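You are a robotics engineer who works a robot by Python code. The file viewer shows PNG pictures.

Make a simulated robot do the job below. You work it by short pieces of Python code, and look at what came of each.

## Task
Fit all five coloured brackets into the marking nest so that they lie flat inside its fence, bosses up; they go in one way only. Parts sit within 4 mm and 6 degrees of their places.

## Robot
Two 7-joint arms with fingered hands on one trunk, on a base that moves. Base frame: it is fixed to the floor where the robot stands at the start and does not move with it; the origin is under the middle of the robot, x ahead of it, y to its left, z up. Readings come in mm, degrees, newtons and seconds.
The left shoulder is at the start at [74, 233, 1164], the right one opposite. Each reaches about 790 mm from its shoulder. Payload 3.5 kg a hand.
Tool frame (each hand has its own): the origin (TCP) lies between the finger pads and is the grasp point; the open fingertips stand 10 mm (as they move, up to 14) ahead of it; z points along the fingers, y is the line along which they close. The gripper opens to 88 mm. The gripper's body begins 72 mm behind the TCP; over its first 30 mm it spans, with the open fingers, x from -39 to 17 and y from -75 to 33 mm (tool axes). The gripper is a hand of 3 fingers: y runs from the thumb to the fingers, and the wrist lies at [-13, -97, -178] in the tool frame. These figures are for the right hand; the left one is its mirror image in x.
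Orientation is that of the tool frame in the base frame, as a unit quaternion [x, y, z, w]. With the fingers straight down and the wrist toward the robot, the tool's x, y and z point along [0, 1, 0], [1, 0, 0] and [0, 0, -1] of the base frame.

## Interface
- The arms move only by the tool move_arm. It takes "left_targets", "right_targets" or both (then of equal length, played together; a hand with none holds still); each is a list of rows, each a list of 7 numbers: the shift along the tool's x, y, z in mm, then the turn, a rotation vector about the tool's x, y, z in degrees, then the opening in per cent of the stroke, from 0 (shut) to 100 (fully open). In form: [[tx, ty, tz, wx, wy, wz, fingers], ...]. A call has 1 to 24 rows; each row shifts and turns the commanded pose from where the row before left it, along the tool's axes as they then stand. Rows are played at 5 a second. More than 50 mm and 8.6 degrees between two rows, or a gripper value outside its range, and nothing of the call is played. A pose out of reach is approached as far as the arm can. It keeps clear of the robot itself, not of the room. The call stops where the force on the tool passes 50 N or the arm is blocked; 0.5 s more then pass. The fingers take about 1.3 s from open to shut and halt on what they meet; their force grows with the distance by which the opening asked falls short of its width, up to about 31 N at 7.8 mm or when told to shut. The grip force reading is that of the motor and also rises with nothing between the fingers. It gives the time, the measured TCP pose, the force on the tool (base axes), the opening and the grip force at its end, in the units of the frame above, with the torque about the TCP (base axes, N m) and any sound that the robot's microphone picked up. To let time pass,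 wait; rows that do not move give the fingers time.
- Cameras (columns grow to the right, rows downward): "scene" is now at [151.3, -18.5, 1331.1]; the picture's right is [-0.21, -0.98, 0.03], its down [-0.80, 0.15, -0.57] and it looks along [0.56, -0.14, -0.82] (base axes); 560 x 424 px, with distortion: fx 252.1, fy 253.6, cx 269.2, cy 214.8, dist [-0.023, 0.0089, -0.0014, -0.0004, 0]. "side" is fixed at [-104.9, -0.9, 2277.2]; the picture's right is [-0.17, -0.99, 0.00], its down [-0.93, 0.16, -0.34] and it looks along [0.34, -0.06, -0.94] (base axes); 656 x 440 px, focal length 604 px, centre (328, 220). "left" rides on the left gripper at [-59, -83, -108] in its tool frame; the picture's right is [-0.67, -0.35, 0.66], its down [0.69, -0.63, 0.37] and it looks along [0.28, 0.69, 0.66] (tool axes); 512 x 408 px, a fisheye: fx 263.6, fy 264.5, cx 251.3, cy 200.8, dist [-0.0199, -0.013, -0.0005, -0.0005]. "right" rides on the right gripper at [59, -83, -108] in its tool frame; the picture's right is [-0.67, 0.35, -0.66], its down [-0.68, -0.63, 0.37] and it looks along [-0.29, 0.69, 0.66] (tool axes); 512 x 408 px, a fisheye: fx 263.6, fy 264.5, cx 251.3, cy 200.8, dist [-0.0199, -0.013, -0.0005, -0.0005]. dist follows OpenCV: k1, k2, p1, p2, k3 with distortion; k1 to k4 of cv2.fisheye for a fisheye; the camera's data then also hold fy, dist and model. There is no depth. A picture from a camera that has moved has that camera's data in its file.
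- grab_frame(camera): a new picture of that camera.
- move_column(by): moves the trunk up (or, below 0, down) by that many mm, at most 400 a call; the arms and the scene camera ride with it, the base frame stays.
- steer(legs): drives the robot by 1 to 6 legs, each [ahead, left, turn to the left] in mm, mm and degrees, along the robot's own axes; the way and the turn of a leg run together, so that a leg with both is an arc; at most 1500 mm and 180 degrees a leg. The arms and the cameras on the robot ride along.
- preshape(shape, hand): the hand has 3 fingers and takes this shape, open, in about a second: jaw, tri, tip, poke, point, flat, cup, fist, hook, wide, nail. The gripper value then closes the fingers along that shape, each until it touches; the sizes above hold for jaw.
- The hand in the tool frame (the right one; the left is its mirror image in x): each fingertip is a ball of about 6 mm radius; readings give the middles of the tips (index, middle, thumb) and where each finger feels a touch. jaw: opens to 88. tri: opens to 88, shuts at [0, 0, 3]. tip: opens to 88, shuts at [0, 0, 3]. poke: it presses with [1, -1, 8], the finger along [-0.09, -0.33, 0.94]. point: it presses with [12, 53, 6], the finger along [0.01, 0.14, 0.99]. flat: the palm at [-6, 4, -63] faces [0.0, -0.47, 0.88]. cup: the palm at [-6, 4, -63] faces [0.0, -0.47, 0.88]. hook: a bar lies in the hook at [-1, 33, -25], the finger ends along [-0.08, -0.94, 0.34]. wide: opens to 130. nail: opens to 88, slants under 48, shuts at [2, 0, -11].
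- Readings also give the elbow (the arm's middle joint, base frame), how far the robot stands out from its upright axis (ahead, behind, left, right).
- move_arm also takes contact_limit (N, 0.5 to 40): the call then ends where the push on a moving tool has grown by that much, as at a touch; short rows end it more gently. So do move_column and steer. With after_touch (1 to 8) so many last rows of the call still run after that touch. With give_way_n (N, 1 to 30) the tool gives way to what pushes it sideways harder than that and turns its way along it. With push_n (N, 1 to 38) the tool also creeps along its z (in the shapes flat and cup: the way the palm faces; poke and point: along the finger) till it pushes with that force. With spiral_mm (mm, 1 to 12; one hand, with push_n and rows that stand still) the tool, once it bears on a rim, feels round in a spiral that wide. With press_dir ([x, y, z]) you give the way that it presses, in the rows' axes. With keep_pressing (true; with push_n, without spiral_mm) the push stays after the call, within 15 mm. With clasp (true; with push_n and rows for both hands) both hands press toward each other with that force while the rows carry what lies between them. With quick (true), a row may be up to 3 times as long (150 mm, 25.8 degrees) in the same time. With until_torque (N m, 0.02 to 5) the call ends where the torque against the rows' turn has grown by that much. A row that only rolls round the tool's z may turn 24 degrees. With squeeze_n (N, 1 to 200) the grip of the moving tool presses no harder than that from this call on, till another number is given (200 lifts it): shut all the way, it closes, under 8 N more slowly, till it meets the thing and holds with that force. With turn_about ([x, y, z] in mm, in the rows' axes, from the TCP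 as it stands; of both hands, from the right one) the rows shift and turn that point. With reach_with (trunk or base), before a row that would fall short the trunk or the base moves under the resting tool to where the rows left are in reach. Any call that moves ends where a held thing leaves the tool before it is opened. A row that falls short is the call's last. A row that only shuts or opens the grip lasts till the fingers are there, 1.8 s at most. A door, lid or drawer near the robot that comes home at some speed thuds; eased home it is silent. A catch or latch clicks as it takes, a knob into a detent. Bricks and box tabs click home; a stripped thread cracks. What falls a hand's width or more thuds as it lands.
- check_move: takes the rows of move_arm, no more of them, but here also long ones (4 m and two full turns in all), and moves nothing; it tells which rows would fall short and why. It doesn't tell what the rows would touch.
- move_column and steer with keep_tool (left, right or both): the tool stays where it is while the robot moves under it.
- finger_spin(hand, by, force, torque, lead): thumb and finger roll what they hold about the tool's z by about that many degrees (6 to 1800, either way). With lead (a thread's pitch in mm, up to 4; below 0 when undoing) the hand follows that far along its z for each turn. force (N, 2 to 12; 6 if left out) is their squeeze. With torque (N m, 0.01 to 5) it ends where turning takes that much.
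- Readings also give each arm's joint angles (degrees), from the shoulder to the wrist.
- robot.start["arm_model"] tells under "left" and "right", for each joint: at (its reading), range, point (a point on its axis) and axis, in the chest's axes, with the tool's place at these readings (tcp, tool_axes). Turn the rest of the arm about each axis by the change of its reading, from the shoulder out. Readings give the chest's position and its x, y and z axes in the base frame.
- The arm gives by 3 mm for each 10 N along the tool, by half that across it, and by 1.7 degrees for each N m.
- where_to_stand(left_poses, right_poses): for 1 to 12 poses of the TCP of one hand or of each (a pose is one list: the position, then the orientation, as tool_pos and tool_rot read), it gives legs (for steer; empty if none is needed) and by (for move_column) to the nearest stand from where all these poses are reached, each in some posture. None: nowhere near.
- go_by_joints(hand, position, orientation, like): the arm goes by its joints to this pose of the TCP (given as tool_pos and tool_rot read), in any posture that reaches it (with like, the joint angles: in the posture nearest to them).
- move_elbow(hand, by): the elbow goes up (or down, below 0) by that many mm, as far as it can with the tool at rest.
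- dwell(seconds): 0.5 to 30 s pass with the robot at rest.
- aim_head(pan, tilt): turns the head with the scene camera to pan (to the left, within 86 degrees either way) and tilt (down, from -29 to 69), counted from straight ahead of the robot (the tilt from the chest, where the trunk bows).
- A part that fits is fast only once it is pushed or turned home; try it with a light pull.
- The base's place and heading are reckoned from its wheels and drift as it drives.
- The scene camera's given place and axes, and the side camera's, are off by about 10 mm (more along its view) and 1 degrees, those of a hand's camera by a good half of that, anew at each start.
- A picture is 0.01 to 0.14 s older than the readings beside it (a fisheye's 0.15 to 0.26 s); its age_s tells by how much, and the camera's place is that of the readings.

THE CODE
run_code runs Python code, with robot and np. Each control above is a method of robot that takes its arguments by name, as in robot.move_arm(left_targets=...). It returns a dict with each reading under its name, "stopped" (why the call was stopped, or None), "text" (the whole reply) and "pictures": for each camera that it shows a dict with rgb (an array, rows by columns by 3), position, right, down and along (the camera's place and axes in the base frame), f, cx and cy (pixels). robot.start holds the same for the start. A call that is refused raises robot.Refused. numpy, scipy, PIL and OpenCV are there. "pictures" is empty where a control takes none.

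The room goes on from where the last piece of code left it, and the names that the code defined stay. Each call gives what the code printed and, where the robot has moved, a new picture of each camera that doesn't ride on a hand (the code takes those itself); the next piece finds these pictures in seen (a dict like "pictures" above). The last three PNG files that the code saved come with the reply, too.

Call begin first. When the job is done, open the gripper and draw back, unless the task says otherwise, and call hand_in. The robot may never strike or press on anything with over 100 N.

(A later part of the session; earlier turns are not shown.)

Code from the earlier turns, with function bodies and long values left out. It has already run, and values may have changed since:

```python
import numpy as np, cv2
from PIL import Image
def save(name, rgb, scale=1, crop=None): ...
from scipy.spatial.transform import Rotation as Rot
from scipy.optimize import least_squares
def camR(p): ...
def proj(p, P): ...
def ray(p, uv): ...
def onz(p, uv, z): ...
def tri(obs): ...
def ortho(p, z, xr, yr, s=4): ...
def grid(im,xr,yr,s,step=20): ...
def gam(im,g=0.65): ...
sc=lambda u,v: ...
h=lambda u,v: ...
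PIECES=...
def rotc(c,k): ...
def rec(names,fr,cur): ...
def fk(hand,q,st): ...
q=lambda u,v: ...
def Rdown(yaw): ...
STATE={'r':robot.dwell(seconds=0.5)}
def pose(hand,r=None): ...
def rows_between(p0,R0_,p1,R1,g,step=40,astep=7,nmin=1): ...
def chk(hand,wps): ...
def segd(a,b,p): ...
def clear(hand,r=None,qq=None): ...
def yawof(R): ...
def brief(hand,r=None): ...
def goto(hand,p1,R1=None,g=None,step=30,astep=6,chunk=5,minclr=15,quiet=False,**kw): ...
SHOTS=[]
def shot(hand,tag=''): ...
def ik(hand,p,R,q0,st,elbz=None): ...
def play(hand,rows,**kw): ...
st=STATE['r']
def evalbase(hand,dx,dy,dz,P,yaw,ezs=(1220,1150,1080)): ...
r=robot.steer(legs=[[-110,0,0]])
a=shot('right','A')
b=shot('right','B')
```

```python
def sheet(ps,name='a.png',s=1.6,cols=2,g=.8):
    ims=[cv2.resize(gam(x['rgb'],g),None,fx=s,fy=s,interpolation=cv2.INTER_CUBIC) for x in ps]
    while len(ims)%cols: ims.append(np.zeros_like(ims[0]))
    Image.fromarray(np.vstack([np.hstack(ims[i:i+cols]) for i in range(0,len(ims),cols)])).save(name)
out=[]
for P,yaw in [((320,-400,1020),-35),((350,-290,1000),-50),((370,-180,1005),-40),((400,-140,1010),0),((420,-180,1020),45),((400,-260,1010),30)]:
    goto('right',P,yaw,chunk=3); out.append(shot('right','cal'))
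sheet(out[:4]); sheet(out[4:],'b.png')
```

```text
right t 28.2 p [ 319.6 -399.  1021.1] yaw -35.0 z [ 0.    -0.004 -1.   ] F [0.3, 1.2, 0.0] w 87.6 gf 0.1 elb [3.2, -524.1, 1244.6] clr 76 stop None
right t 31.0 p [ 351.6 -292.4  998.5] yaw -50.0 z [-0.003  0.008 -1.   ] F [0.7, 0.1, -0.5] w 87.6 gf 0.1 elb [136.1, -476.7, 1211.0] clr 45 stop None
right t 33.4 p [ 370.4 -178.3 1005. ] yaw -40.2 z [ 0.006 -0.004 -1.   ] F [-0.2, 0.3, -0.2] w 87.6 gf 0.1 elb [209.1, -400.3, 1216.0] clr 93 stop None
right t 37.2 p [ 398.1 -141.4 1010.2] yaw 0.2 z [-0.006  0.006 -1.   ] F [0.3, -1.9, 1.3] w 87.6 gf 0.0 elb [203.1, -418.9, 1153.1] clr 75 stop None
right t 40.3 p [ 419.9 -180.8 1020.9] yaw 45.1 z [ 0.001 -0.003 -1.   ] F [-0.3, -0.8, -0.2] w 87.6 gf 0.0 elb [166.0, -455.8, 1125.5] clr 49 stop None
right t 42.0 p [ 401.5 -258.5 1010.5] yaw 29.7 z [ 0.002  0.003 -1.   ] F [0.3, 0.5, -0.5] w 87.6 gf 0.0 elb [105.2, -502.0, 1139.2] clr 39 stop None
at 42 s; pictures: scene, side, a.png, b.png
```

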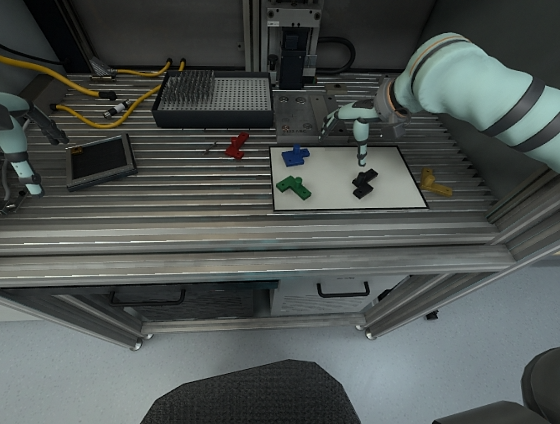

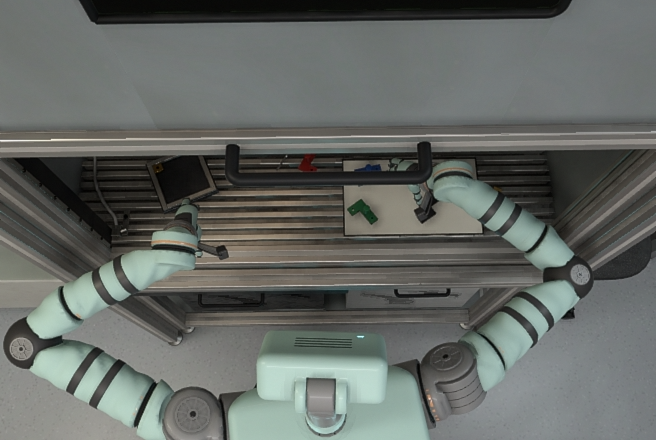

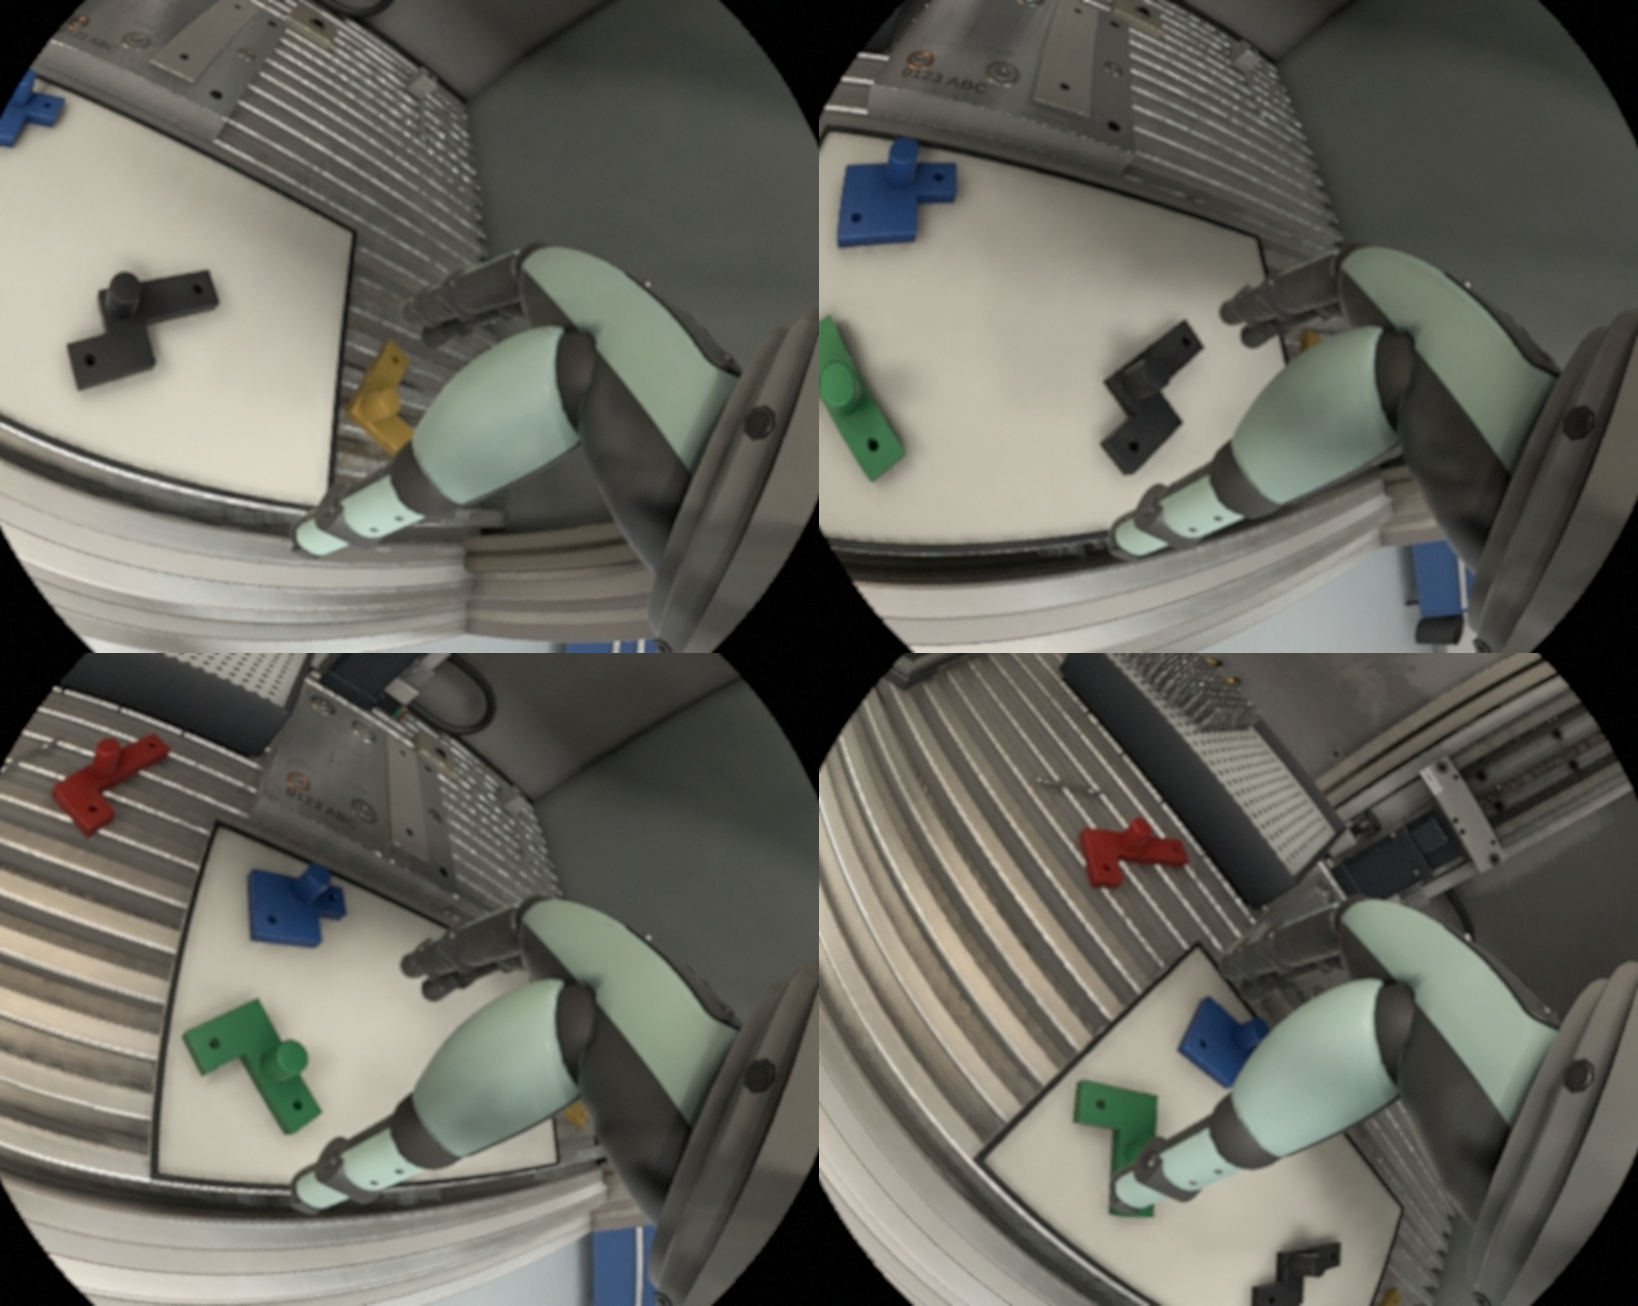

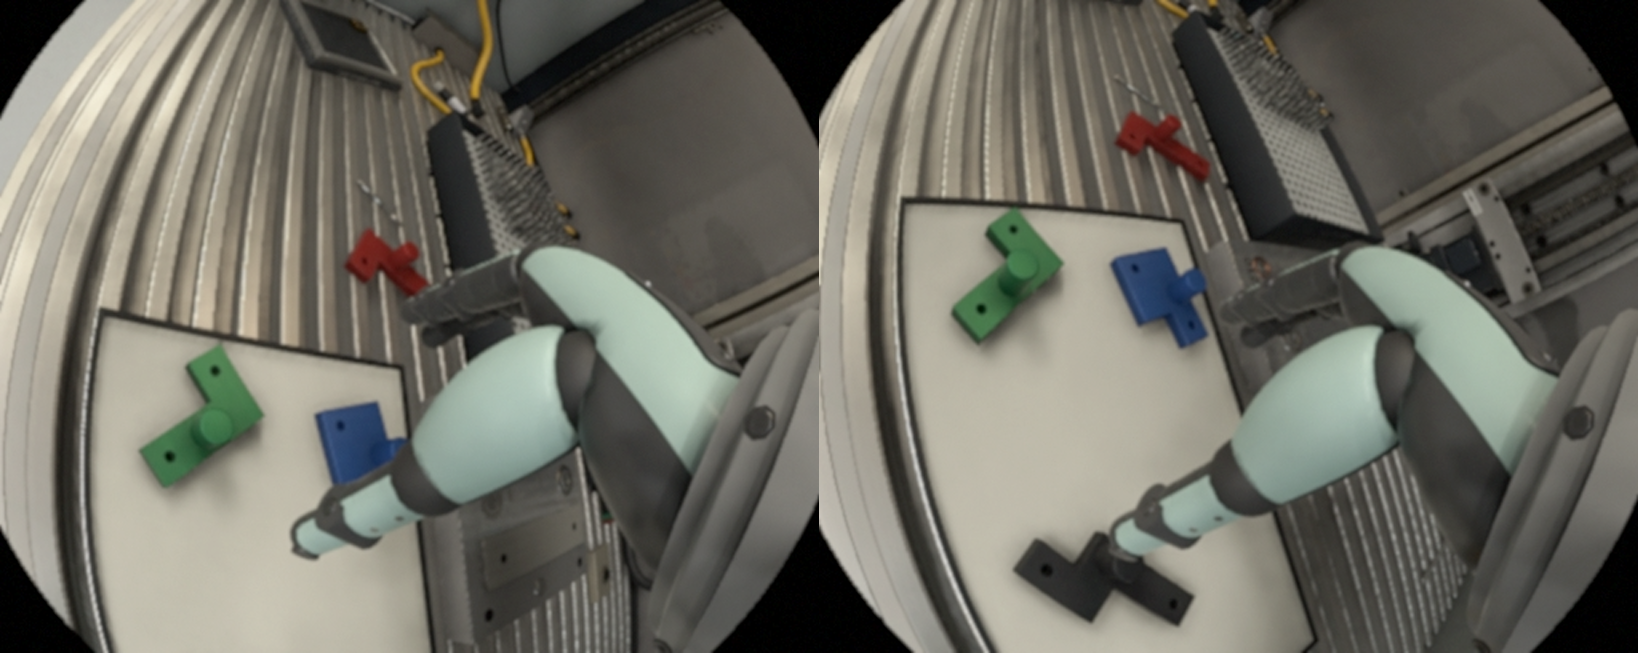

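```python
def dark(p,uv,rad=4):
    g=cv2.GaussianBlur(p['rgb'].astype(np.float32).max(2),(0,0),0.7)
    u,v=uv
    for it in range(4):
        ys,xs=np.mgrid[int(round(v))-rad-1:int(round(v))+rad+2,int(round(u))-rad-1:int(round(u))+rad+2]
        ys=np.clip(ys,0,g.shape[0]-1); xs=np.clip(xs,0,g.shape[1]-1)
        d=np.hypot(xs-u,ys-v); val=g[ys,xs]
        bg=np.median(val[(d>rad-1)&(d<=rad+.5)]); mn=val[d<=rad].min()
        w=np.clip(bg-0.3*(bg-mn)-val,0,None)*(d<=rad)
        if w.sum()<=0: break
        u,v=(w*xs).sum()/w.sum(),(w*ys).sum()/w.sum()
    return np.array([u,v])
def cv_(s,ox,oy,d): return {k:((u-ox+.5)/s-.5,(v-oy+.5)/s-.5) for k,(u,v) in d.items()}
seeds={1:cv_(1.7,0,0,dict(r0=(208,215),r1=(284,197),g0=(172,421),g1=(197,510),b1=(349,395),k0=(347,644),k1=(430,612),y=(524,675),p1=(466,384))),
2:cv_(1.7,870,0,dict(r0=(963,113),r1=(1031,78),g0=(973,294),g1=(1020,371),b0=(1067,222),b1=(1135,223),k0=(1210,469),k1=(1282,415),p1=(1248,190),p2=(1278,235))),
3:cv_(1.6,0,0,dict(b1=(48,105),k0=(90,360),k1=(197,289),y=(395,359),p1=(184,57),p2=(216,94))),
4:cv_(1.6,819,0,dict(b0=(856,217),b1=(938,177),g1=(873,444),k0=(1133,446),k1=(1185,341),p1=(1065,86),p2=(1113,126))),
5:cv_(1.6,0,653,dict(r0=(93,808),r1=(152,745),g0=(214,1043),g1=(297,1105),b0=(272,919),b1=(332,897),p1=(410,832),p2=(443,872))),
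6:cv_(1.6,819,653,dict(r0=(1106,868),r1=(1175,850),g0=(1101,1104),b0=(1203,1043))),
7:cv_(1.6,0,0,dict(g0=(215,370),g1=(169,456),b0=(340,425),r0=(364,261),p1=(504,558),p2=(489,615))),
8:cv_(1.6,819,0,dict(g0=(1013,229),g1=(981,309),b0=(1135,268),b1=(1191,325),k0=(1046,569),k1=(1173,604),r0=(1133,135)))}
OBS=[(i,k,dark(SHOTS[i],uv)) for i,d in seeds.items() for k,uv in d.items()]
def corr(p,c):
    # c: rotvec (deg, camera axes), shift (mm, camera axes)
    R=camR(p); q=dict(p)
    R2=Rot.from_rotvec(np.radians(c[:3])).as_matrix()@R
    q['right'],q['down'],q['along']=R2; q['position']=p['position']+R.T@c[3:6]
    if len(c)>6:
        q['f']=p['f']*(1+c[6]/100); q['fy']=p['fy']*(1+c[6]/100); q['cx']=p['cx']+c[7]; q['cy']=p['cy']+c[8]
    return q
def BA(OBS,nc=6,verbose=True):
    names=sorted({k for i,k,uv in OBS})
    X0=[tri([(SHOTS[i],uv) for i,kk,uv in OBS if kk==k])[0] for k in names]
    def f(x):
        c=x[:nc]; X=x[nc:].reshape(-1,3); cams={i:corr(SHOTS[i],c) for i in {o[0] for o in OBS}}
        e=[proj(cams[i],X[names.index(k)])-uv for i,k,uv in OBS]
        return np.concatenate([np.ravel(e),c[:3]/1*.3,c[3:6]/6*.3,c[6:]*.3])
    s=least_squares(f,np.concatenate([np.zeros(nc),np.ravel(X0)]),loss='soft_l1',f_scale=.5)
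    e=s.fun[:2*len(OBS)].reshape(-1,2)
    if verbose:
        print('c',np.round(s.x[:nc],2),'rms',np.sqrt((e**2).mean()))
        cov=np.linalg.inv(s.jac.T@s.jac)*(e**2).mean(); print('sd',np.round(np.sqrt(np.diag(cov))[:nc],2))
        for i in sorted({o[0] for o in OBS}): print(i,np.round(e[[o[0]==i for o in OBS]].mean(0),2),np.round(e[[o[0]==i for o in OBS]].std(0),2))
    return s.x[:nc],dict(zip(names,s.x[nc:].reshape(-1,3)))
cR,PT=BA(OBS)
for k,v in PT.items(): print(k,np.round(v,1))
for a_,b_,n in [('r0','r1',10),('g0','g1',5),('b0','b1',5),('k0','k1',10)]: print(a_,np.linalg.norm(PT[a_]-PT[b_])/np.sqrt(n))
c9,PT9=BA(OBS,9)
```

```text
c [ 0.45 -0.25  0.21  3.3  -3.53  3.64] rms 0.7653877857450437
sd [0.22 0.23 0.16 9.83 5.52 9.98]
1 [-0.49  0.67] [0.6  0.52]
2 [ 0.4  -0.31] [0.2 0.2]
3 [-0.35  2.11] [0.19 1.28]
4 [ 0.03 -0.67] [0.27 0.37]
5 [-0.02  0.23] [0.14 0.45]
6 [-0.01 -0.66] [0.29 0.4 ]
7 [-0.31 -0.28] [0.22 0.19]
8 [0.5  0.15] [0.3  0.25]
b0 [ 462.4 -174.7  932.5]
b1 [ 489.9 -217.6  930.5]
g0 [ 392.9 -140.6  932.3]
g1 [ 363.5 -180.7  932.6]
k0 [ 344.  -300.6  930.8]
k1 [ 392.7 -352.2  930.2]
p1 [ 569.3 -295.9  941.4]
p2 [ 542.5 -332.5  938.6]
r0 [515.3 -60.3 925.8]
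r1 [580.8 -83.1 927.8]
y [ 380.1 -489.8  928.7]
r0 21.939222457847595
g0 22.214291045610448
b0 22.785404553380562
k0 22.427353254580588
c [ 0.34 -0.34  0.18  3.48 -3.71  3.65  0.04  0.64 -0.74] rms 0.7678673495188094
sd [ 0.45  0.44  0.17  9.91  5.6  10.08  0.69  2.09  2.31]
1 [-0.42  0.65] [0.64 0.52]
2 [ 0.42 -0.34] [0.19 0.19]
3 [-0.35  2.13] [0.17 1.32]
4 [ 0.02 -0.63] [0.26 0.36]
5 [-0.02  0.25] [0.14 0.45]
6 [-0.04 -0.63] [0.33 0.41]
7 [-0.3  -0.28] [0.22 0.21]
8 [0.47 0.14] [0.29 0.24]
at 42 s; pictures: none, as the robot has not moved
```

```python
def tile(ims,cols):
    ims=list(ims)
    while len(ims)%cols: ims.append(np.zeros_like(ims[0]))
    return np.vstack([np.hstack(ims[i:i+cols]) for i in range(0,len(ims),cols)])
def og(p,z,c,half=50,s=5,g=.7,step=10):
    xr=(c[0]-half,c[0]+half); yr=(c[1]-half,c[1]+half)
    return grid(gam(ortho(p,z,xr,yr,s),g),xr,yr,s,step)
ims=[og(corr(SHOTS[i],cR),932,(380,-165)) for i in (5,7,8)]+[og(corr(SHOTS[4],cR),931,(475,-195)),og(corr(SHOTS[3],cR),931,(365,-325)),og(corr(SHOTS[3],cR),928,(345,-475))]
Image.fromarray(tile(ims,3)).save('a.png')
def tipsview(p,c,s=6):
    tips=np.array(p['st'][p['hand']+'_fingertips']); W=tips@p['tR'].T+p['tp']
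    out=[]
    for k in (0,2):
        uv0=proj(p,W[k]); x0,y0=int(uv0[0])-45,int(uv0[1])-45
        im=cv2.resize(gam(p['rgb'][y0:y0+90,x0:x0+90]),None,fx=s,fy=s,interpolation=cv2.INTER_CUBIC)
        for cam,col in ((p,(255,0,0)),(corr(p,c),(0,255,0))):
            for w in W:
                d=w-cam['position']; d/=np.linalg.norm(d); e1=np.cross(d,[0,0,1]); e1/=np.linalg.norm(e1); e2=np.cross(d,e1)
                t=np.linspace(0,2*np.pi,40)[:,None]
                uv=(proj(cam,w+6*(np.cos(t)*e1+np.sin(t)*e2))-[x0,y0]+.5)*s-.5
                cv2.polylines(im,[np.int32(uv)],True,col,1)
        out.append(im)
    return np.hstack(out)
Image.fromarray(np.vstack([tipsview(SHOTS[5],cR),tipsview(SHOTS[7],cR)])).save('b.png')
```

```text
at 42 s; pictures: a.png, b.png
```

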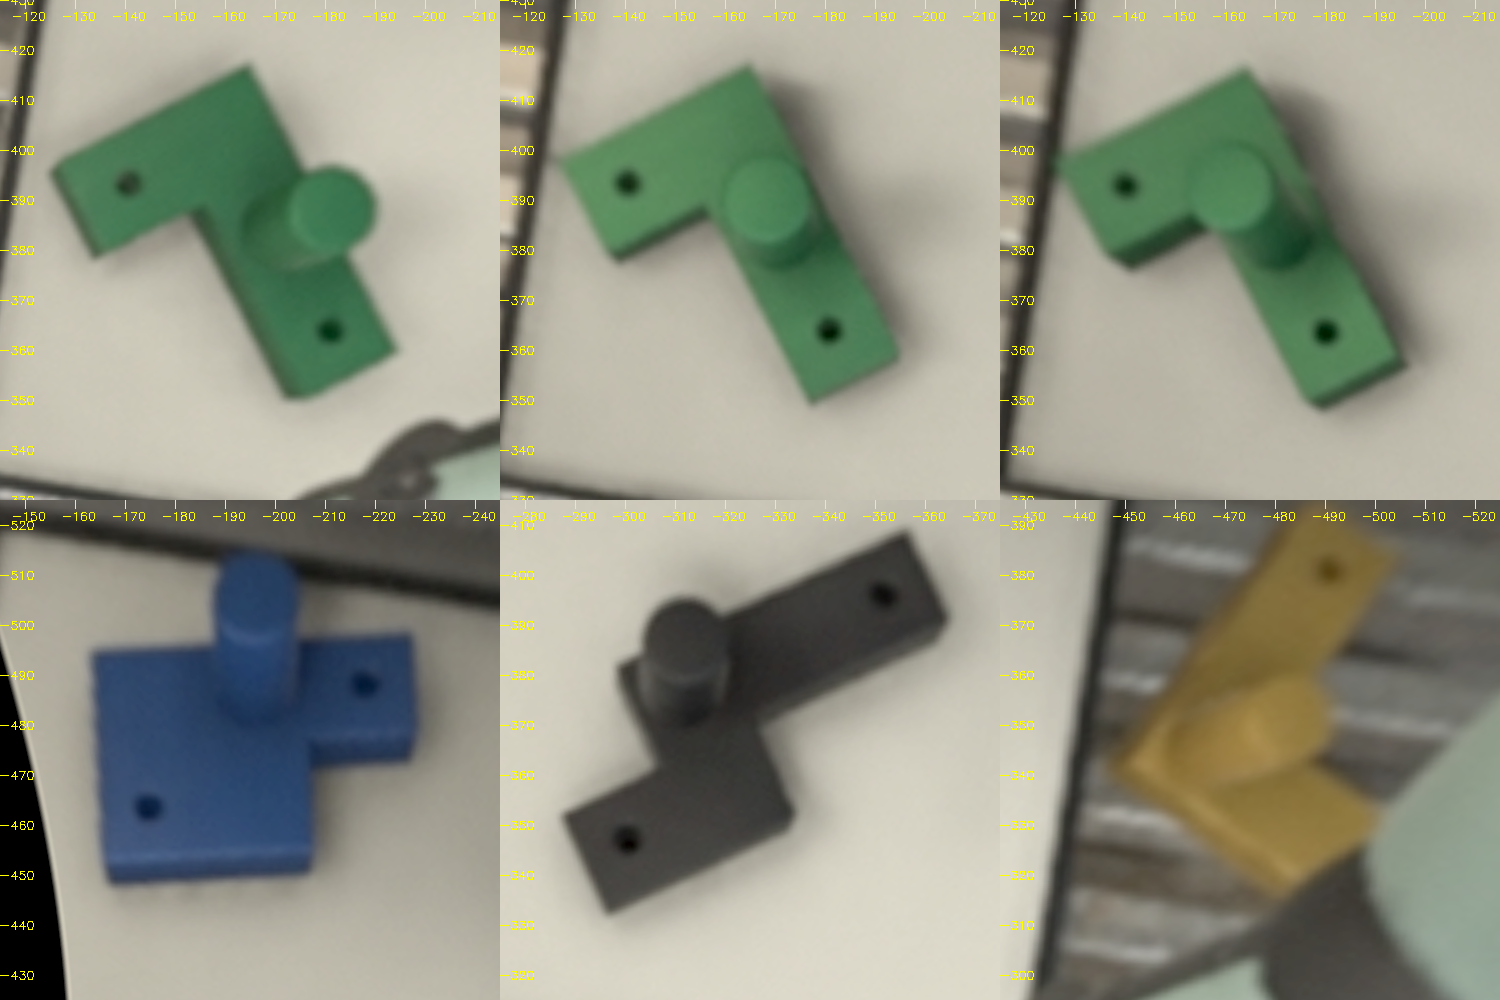

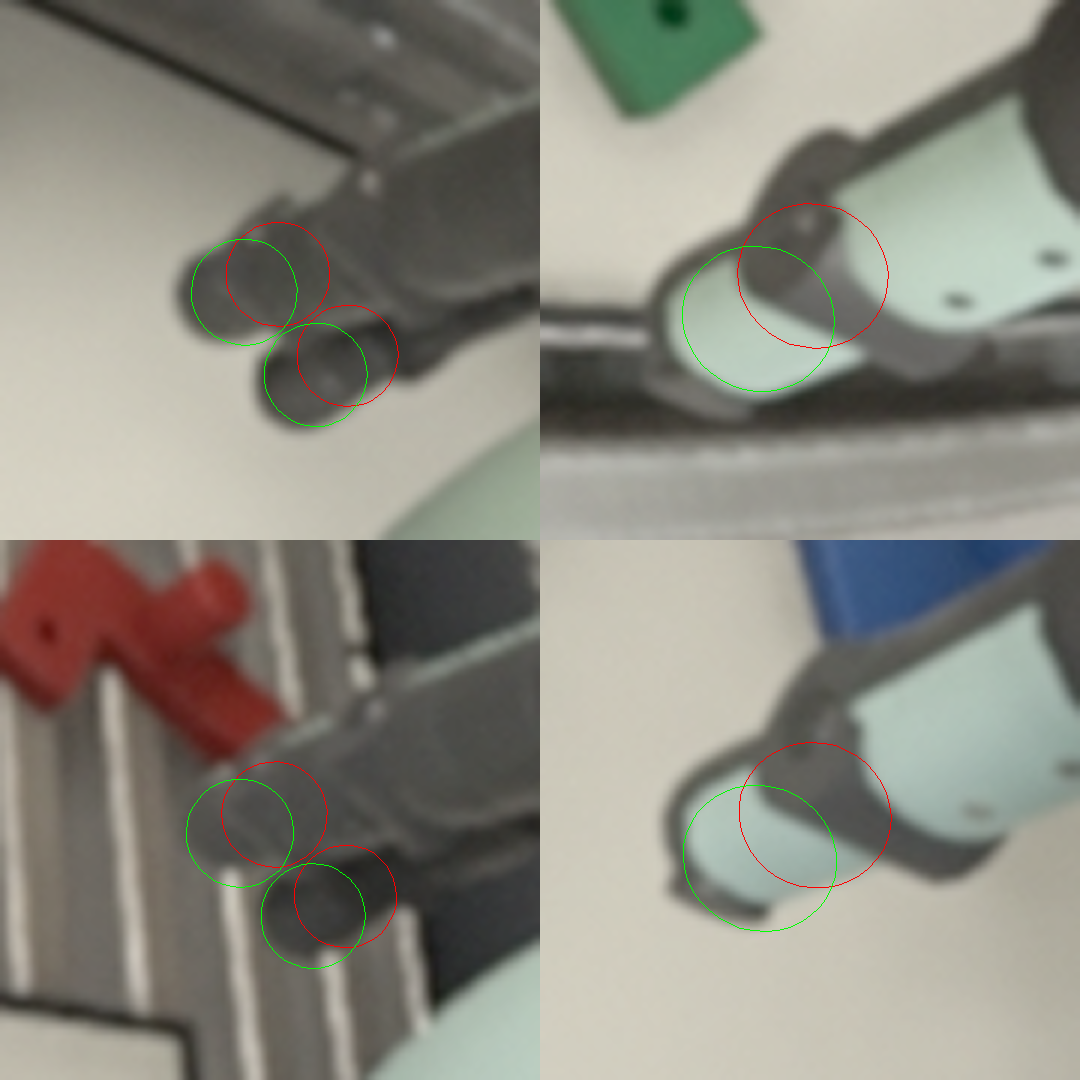

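```python
RECTS={'red':[((0,0),(0,3)),((0,0),(1,0))],'blue':[((0,0),(1,1)),((0,1),(2,1))],'green':[((0,0),(0,2)),((0,0),(1,0))],
'black':[((0,0),(1,0)),((1,0),(1,1)),((1,1),(3,1))],'yellow':[((0,0),(2,0)),((0,0),(0,2))]}
DIM=dict(c=22.2,gap=1.0,t=8.,rb=7.7,hb=20.)
def Rz(yaw):
    # piece frame: local X = col (right), local Y = row (up), local up at heading yaw
    return Rot.from_euler('z',yaw-90,degrees=True).as_matrix()
def parts(n,D):
    b=np.array(PIECES[n]['boss']); out=[]; hw=D['c']/2-D['gap']
    for a,c in RECTS[n]:
        lo=(np.array(a)-b)*D['c']-hw; hi=(np.array(c)-b)*D['c']+hw
        out.append(np.array([[x,y,z] for z in (0,-D['t']) for x,y in ((lo[0],lo[1]),(hi[0],lo[1]),(hi[0],hi[1]),(lo[0],hi[1]))]))
    t=np.linspace(0,2*np.pi,32,endpoint=False)
    out.append(np.array([[D['rb']*np.cos(a),D['rb']*np.sin(a),z] for z in (0,D['hb']) for a in t]))
    return out   # origin: boss foot on the plate's top
def holes(n,D):
    b=np.array(PIECES[n]['boss']); return np.array([list((np.array(h_)-b)*D['c'])+[0] for h_ in PIECES[n]['holes']])
def toplane(cam,W,z0):
    C=cam['position']; return (C+(W-C)*((z0-C[2])/(W[:,2]-C[2]))[:,None])[:,:2]
from scipy.spatial import ConvexHull
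def sdf_poly(V,P):
    V=V[ConvexHull(V).vertices]; A=V; B=np.roll(V,-1,0); E=B-A; L=np.linalg.norm(E,axis=1)
    N=np.stack([E[:,1],-E[:,0]],1)/L[:,None]
    d=P[:,None,:]-A[None]; s=(d*N).sum(2).max(1)
    t=np.clip((d*E).sum(2)/L**2,0,1); dist=np.linalg.norm(d-t[...,None]*E,axis=2).min(1)
    return np.where(s>0,dist,s)
def score(n,rgb):
    f=rgb.astype(np.float32); R,G,B=f[...,0],f[...,1],f[...,2]
    if n=='red': return R-1.12*G-0*B
    if n=='green': return G-1.0*R
    if n=='blue': return B-0.95*R
    if n=='yellow': return (R+G)/2-1.15*B
    if n=='black': return -(R+G+B)/3
def silh(n,cam,T,D,z0):
    R,t=T; return [toplane(cam,p@R.T+t,z0) for p in parts(n,D)]
def sd_union(polys,P): return np.min([sdf_poly(V,P) for V in polys],0)
from scipy.ndimage import map_coordinates
def edgepts(n,cam,T,D,srch=4,mincon=12,mask=None):
    z0=T[1][2]; polys=silh(n,cam,T,D,z0); pts=[];nr=[]
    for V in polys:
        V=V[ConvexHull(V).vertices]
        for a,b in zip(V,np.roll(V,-1,0)):
            L=np.linalg.norm(b-a)
            if L<.3: continue
            m=max(1,int(L/1.2)); e=(b-a)/L
            for s in (np.arange(m)+.5)/m:
                if L>6 and min(s,1-s)*L<1.5: continue
                pts.append(a+s*(b-a)); nr.append([e[1],-e[0]])
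    pts=np.array(pts); nr=np.array(nr)
    ok=(sd_union(polys,pts)>-1e-3)&(sd_union(polys,pts+2.5*nr)>2.0); pts=pts[ok]; nr=nr[ok]
    w3=lambda P:np.c_[P,np.full(len(P),z0)]
    uv=proj(cam,w3(pts)); tg=proj(cam,w3(pts+.5*np.c_[-nr[:,1],nr[:,0]]))-uv; tg/=np.linalg.norm(tg,axis=1)[:,None]
    nn=np.c_[tg[:,1],-tg[:,0]]; un=proj(cam,w3(pts+nr))-uv; sg=np.sign((un*nn).sum(1)); nn*=sg[:,None]; ppm=np.abs((un*nn).sum(1))
    S=cv2.GaussianBlur(score(n,cam['rgb']),(0,0),0.6); ss=np.arange(-srch-2,srch+2.01,.25); out=[];pp=[]
    H,Wd=S.shape
    for u,m,k in zip(uv,nn,ppm):
        if not(6<u[0]<Wd-6 and 6<u[1]<H-6) or np.hypot(u[0]-cam['cx'],u[1]-cam['cy'])>262: continue
        if mask is not None and mask[int(u[1]),int(u[0])]: continue
        xy=u+ss[:,None]*m; v=map_coordinates(S,[xy[:,1],xy[:,0]],order=3,mode='nearest',prefilter=False)
        g=v[:-8]-v[8:]; sc_=ss[4:-4]; j=np.argmax(g)
        if g[j]<mincon*.5 or j<2 or j>len(g)-3: continue
        w=np.clip(g-.6*g[j],0,None)*(np.abs(sc_-sc_[j])<2)
        out.append(u+m*(w*sc_).sum()/w.sum()); pp.append(k)
    return np.array(out).reshape(-1,2),np.array(pp)
def mkT(x): 
    R=Rz(x[3])
    if len(x)>4: R=Rot.from_rotvec(np.radians([x[4],x[5],0])).as_matrix()@R
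    return R,np.array(x[:3],float)
def resid(n,cam,T,D,E):
    uv,k=E
    if len(uv)==0: return np.zeros(0)
    z0=T[1][2]
    return sd_union(silh(n,cam,T,D,z0),onz(cam,uv,z0)[:,:2])*k
def fit(n,cams,x0,free=(0,1,2,3),D=None,srch=(6,3,2),masks=None,mincon=12,verbose=True):
    D=D or DIM; x=np.array(x0,float); free=list(free)
    for sr in srch:
        Es=[edgepts(n,c,mkT(x),D,sr,mincon,None if masks is None else masks[i]) for i,c in enumerate(cams)]
        def f(v):
            y=x.copy(); y[free]=v
            return np.concatenate([resid(n,c,mkT(y),D,E) for c,E in zip(cams,Es)])
        s=least_squares(f,x[free],loss='cauchy',f_scale=.5,diff_step=None); x[free]=s.x
    if verbose: print(n,np.round(x,2),'n',len(s.fun),'mad %.2f'%np.median(np.abs(s.fun)),'mean %.2f'%np.median(s.fun))
    return x,Es
def draw(cam,items,center,half=70,s=5,E=None,g=.7):
    uv0=proj(cam,np.array(center,float)); x0,y0=int(uv0[0])-half,int(uv0[1])-half
    pad=cv2.copyMakeBorder(cam['rgb'],300,300,300,300,cv2.BORDER_CONSTANT)
    im=cv2.resize(gam(pad[y0+300:y0+300+2*half,x0+300:x0+300+2*half],g),None,fx=s,fy=s,interpolation=cv2.INTER_CUBIC)
    to=lambda uv:np.int32(np.round(((uv-[x0,y0]+.5)*s-.5)*8))
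    def line(W,col):
        W=np.concatenate([np.linspace(a,b,6) for a,b in zip(W,np.roll(W,-1,0))])
        cv2.polylines(im,[to(proj(cam,W))],True,col,1,cv2.LINE_AA,3)
    for it in items:
        if isinstance(it[0],str):
            n,(R,t)=it
            for p in parts(n,DIM):
                W=p@R.T+t; m=len(W)//2
                line(W[:m],(255,255,0)); line(W[m:],(0,255,255))
            for h_ in holes(n,DIM)@R.T+t: cv2.circle(im,tuple(to(proj(cam,h_)).tolist()),16,(255,0,255),1,cv2.LINE_AA,3)
        else: line(np.array(it[0]),it[1])
    if E is not None:
        for u in E: cv2.circle(im,tuple(to(u).tolist()),8,(255,0,0),-1,cv2.LINE_AA,3)
    return im
CR=lambda i:corr(SHOTS[i],cR)
X={'green':[383,-170.5,932,-153],'blue':[487,-195,931,3],'black':[376,-312,931,25],'yellow':[345,-464,928,-36],'red':[545,-57,927,-37]}
VW={'green':[1,2,5,7,8],'blue':[1,2,4,5,8],'black':[2,3,4,8],'yellow':[3],'red':[1,2,5,6,8]}
ims=[]
for n in X:
    X[n],Es=fit(n,[CR(i) for i in VW[n]],X[n],free=(0,1,2,3) if n!='yellow' else (0,1,3))
    j=min(2,len(Es)-1); ims.append(draw(CR(VW[n][j]),[(n,mkT(X[n]))],X[n][:3],55,5,Es[j][0]))
Image.fromarray(tile(ims,3)).save('a.png')
```

```text
green [ 383.65 -170.47  932.33 -152.69] n 940 mad 0.53 mean -0.14
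blue [ 486.9  -195.92  931.25    3.06] n 1033 mad 0.45 mean -0.24
black [ 373.39 -310.99  930.73   25.31] n 826 mad 0.20 mean 0.06
yellow [ 344.83 -465.76  928.    -35.34] n 176 mad 0.28 mean -0.19
red [547.53 -56.03 924.77 -37.28] n 1237 mad 0.38 mean -0.12
at 42 s; pictures: a.png
```

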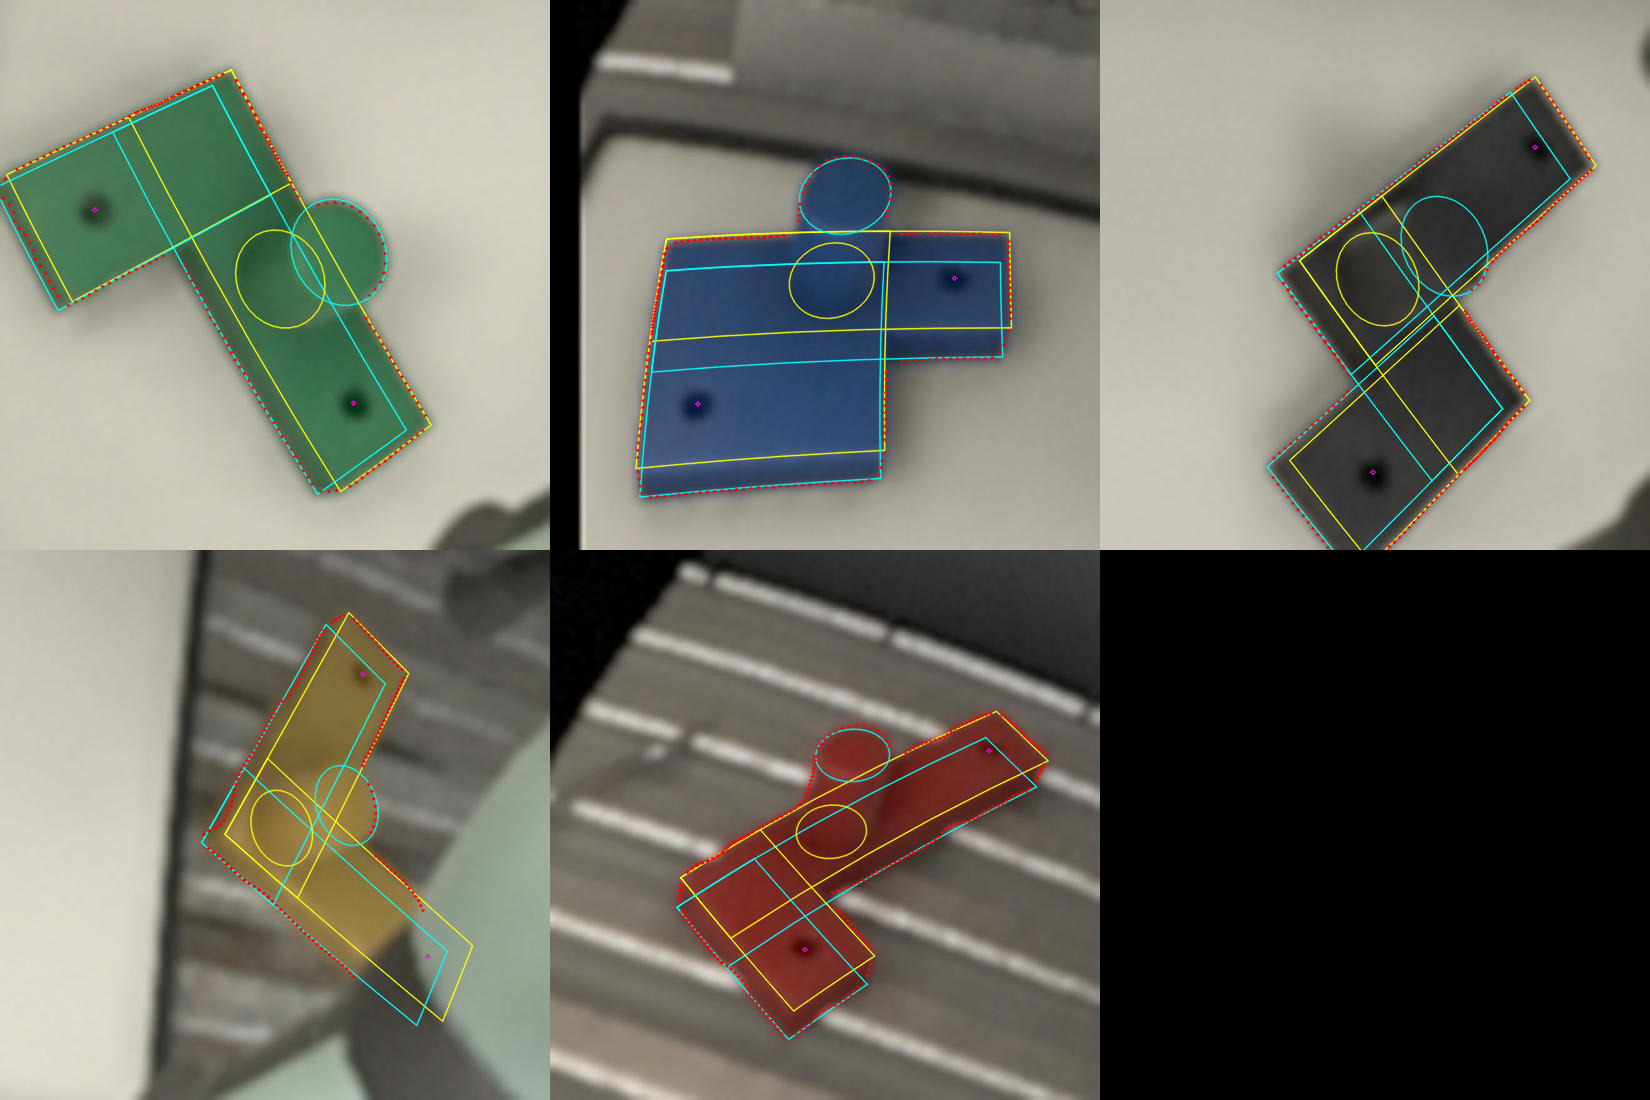

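```python
goto('right',(350,-300,1050),-15,chunk=3)
out=[]; 
for P,yaw in [((420,120,1060),-25),((450,30,1030),-35),((500,-10,1010),-26),((520,-10,1010),10),((470,-60,1010),-60)]:
    goto('left',P,yaw,chunk=3); out.append(shot('left','cal')); print(len(SHOTS)-1)
sheet(out[:4]); sheet(out[4:],'b.png')
```

```text
right t 45.4 p [ 349.5 -301.1 1049.2] yaw -14.7 z [-0.002  0.003 -1.   ] F [0.1, 0.2, 0.8] w 87.6 gf 0.1 elb [71.6, -514.1, 1200.3] clr 60 stop None
left t 47.6 p [ 417.8  118.4 1060.7] yaw -24.9 z [ 0.006 -0.001 -1.   ] F [-0.1, -1.5, 1.2] w 87.9 gf 0.2 elb [204.9, 418.2, 1161.9] clr 88 stop None
9
left t 50.4 p [ 449.6   28.9 1031.6] yaw -35.0 z [-0.003  0.001 -1.   ] F [-0.2, -0.1, 0.4] w 87.9 gf 0.1 elb [246.8, 342.3, 1140.9] clr 105 stop None
10
left t 51.8 p [ 501.6  -10.  1007.1] yaw -26.4 z [-0.003  0.001 -1.   ] F [0.2, -0.2, -0.5] w 87.9 gf 0.1 elb [261.2, 282.4, 1136.4] clr 141 stop None
11
left t 55.0 p [ 520.4  -11.3 1011.1] yaw 10.0 z [-0.003 -0.003 -1.   ] F [0.4, -0.1, -0.6] w 87.9 gf 0.1 elb [265.4, 227.7, 1155.6] clr 187 stop None
12
left t 59.4 p [ 470.3  -59.9 1009.4] yaw -59.9 z [ 0.001  0.004 -1.   ] F [0.3, -0.3, 1.0] w 87.9 gf 0.0 elb [260.6, 254.4, 1117.7] clr 165 stop None
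13
at 60 s; pictures: scene, side, a.png, b.png
```

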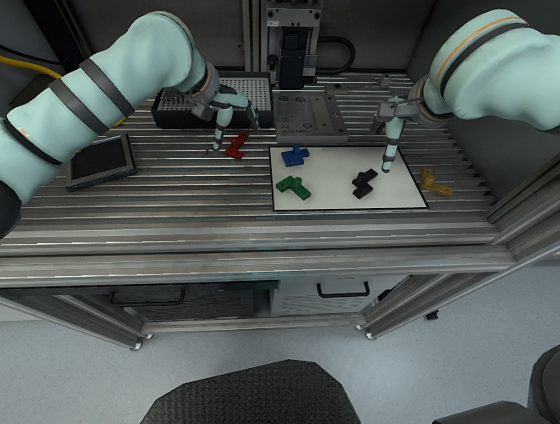

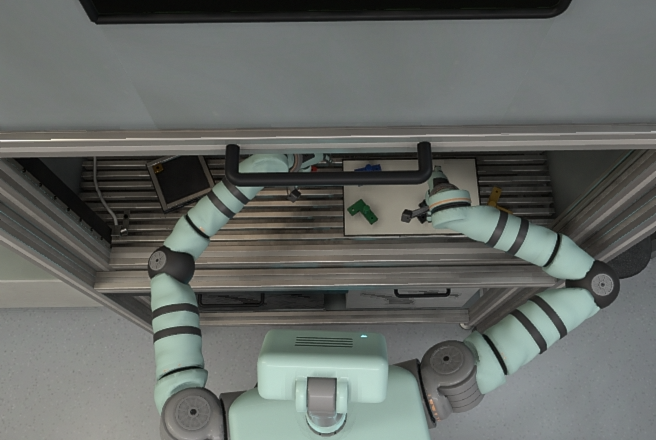

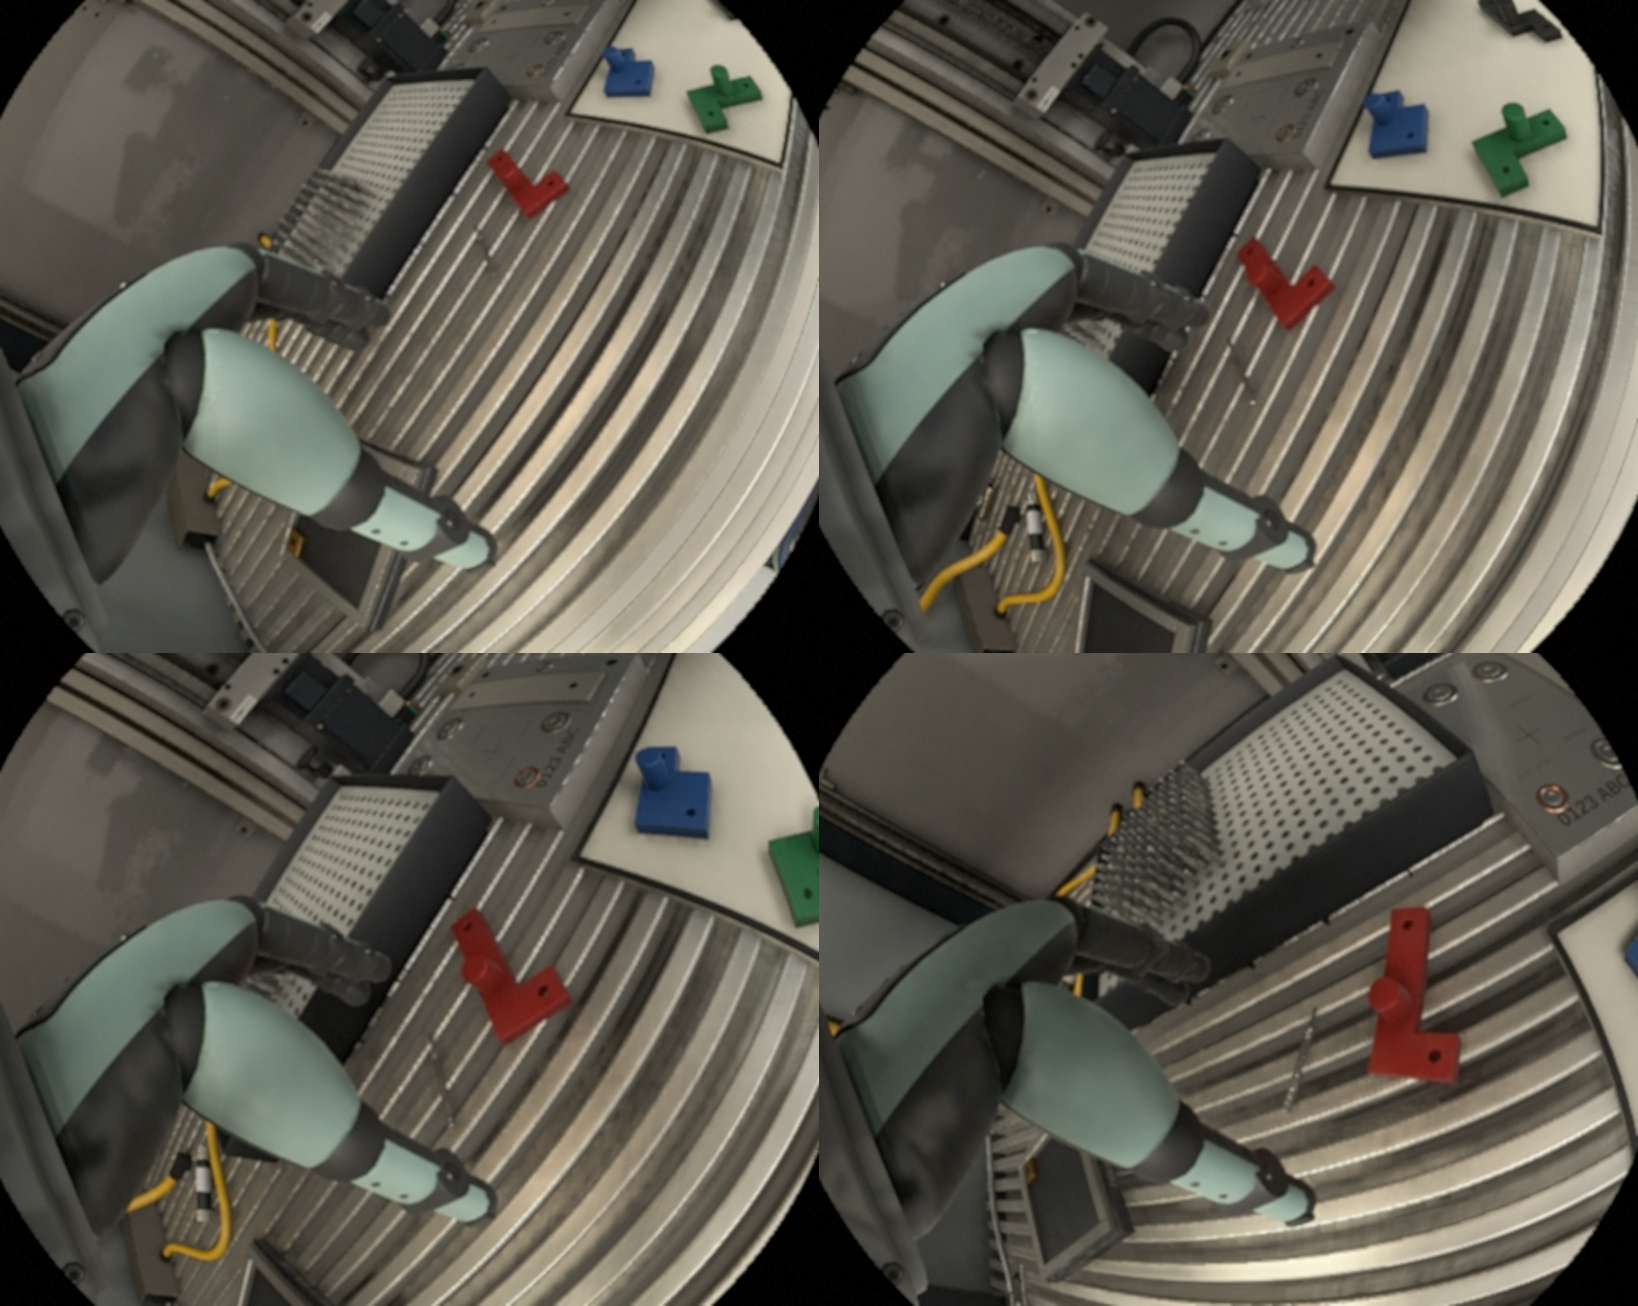

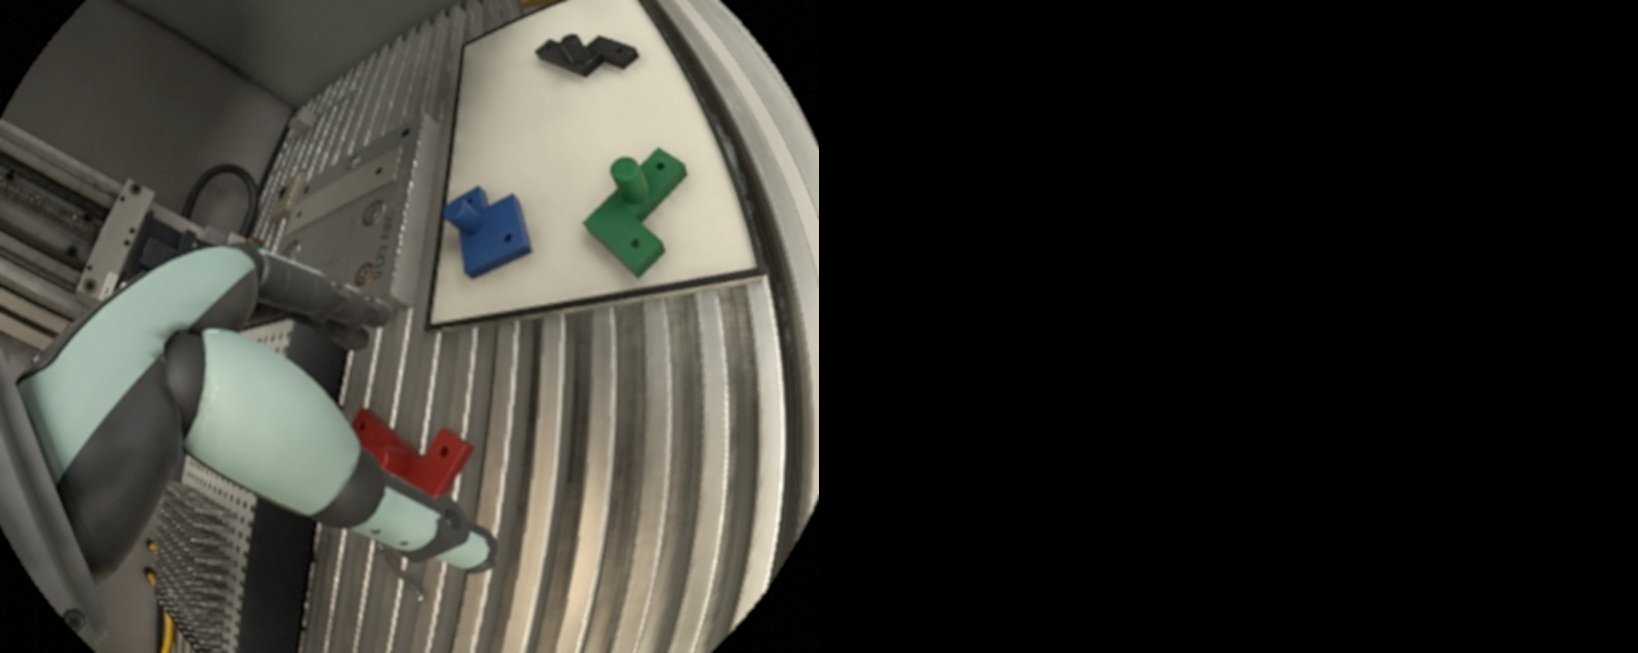

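```python
out=[]
for P,yaw in [((470,100,1030),-15),((500,260,1020),10),((530,270,1000),25),((520,250,1010),50),((480,240,1040),25)]:
    goto('left',P,yaw,chunk=3); out.append(shot('left','nest')); print(len(SHOTS)-1)
sheet(out[1:])
```

```text
left t 62.9 p [ 471.6  100.6 1029.9] yaw -15.4 z [-0.002 -0.007 -1.   ] F [-0.3, 0.1, -0.2] w 87.9 gf 0.1 elb [228.0, 380.1, 1147.4] clr 92 stop None
14
left t 66.3 p [ 500.3  259.1 1020.7] yaw 10.0 z [-0.     0.003 -1.   ] F [-0.2, 0.1, -0.8] w 87.9 gf 0.1 elb [186.5, 442.4, 1155.6] clr 53 stop None
15
left t 67.7 p [529.  271.1 999.5] yaw 24.9 z [-0.007 -0.003 -1.   ] F [-0.7, -0.5, 0.0] w 87.9 gf 0.0 elb [208.0, 417.6, 1148.8] clr 49 stop None
16
left t 70.1 p [ 519.3  247.8 1011.1] yaw 50.1 z [ 0.001  0.002 -1.   ] F [0.3, -0.2, 0.5] w 87.9 gf 0.1 elb [234.9, 377.0, 1165.0] clr 77 stop None
17
left t 72.5 p [ 481.2  240.5 1039.9] yaw 25.3 z [ 0.007  0.    -1.   ] F [-0.4, -0.2, -0.3] w 87.9 gf 0.1 elb [194.5, 427.7, 1170.0] clr 68 stop None
18
at 73 s; pictures: scene, side, a.png
```

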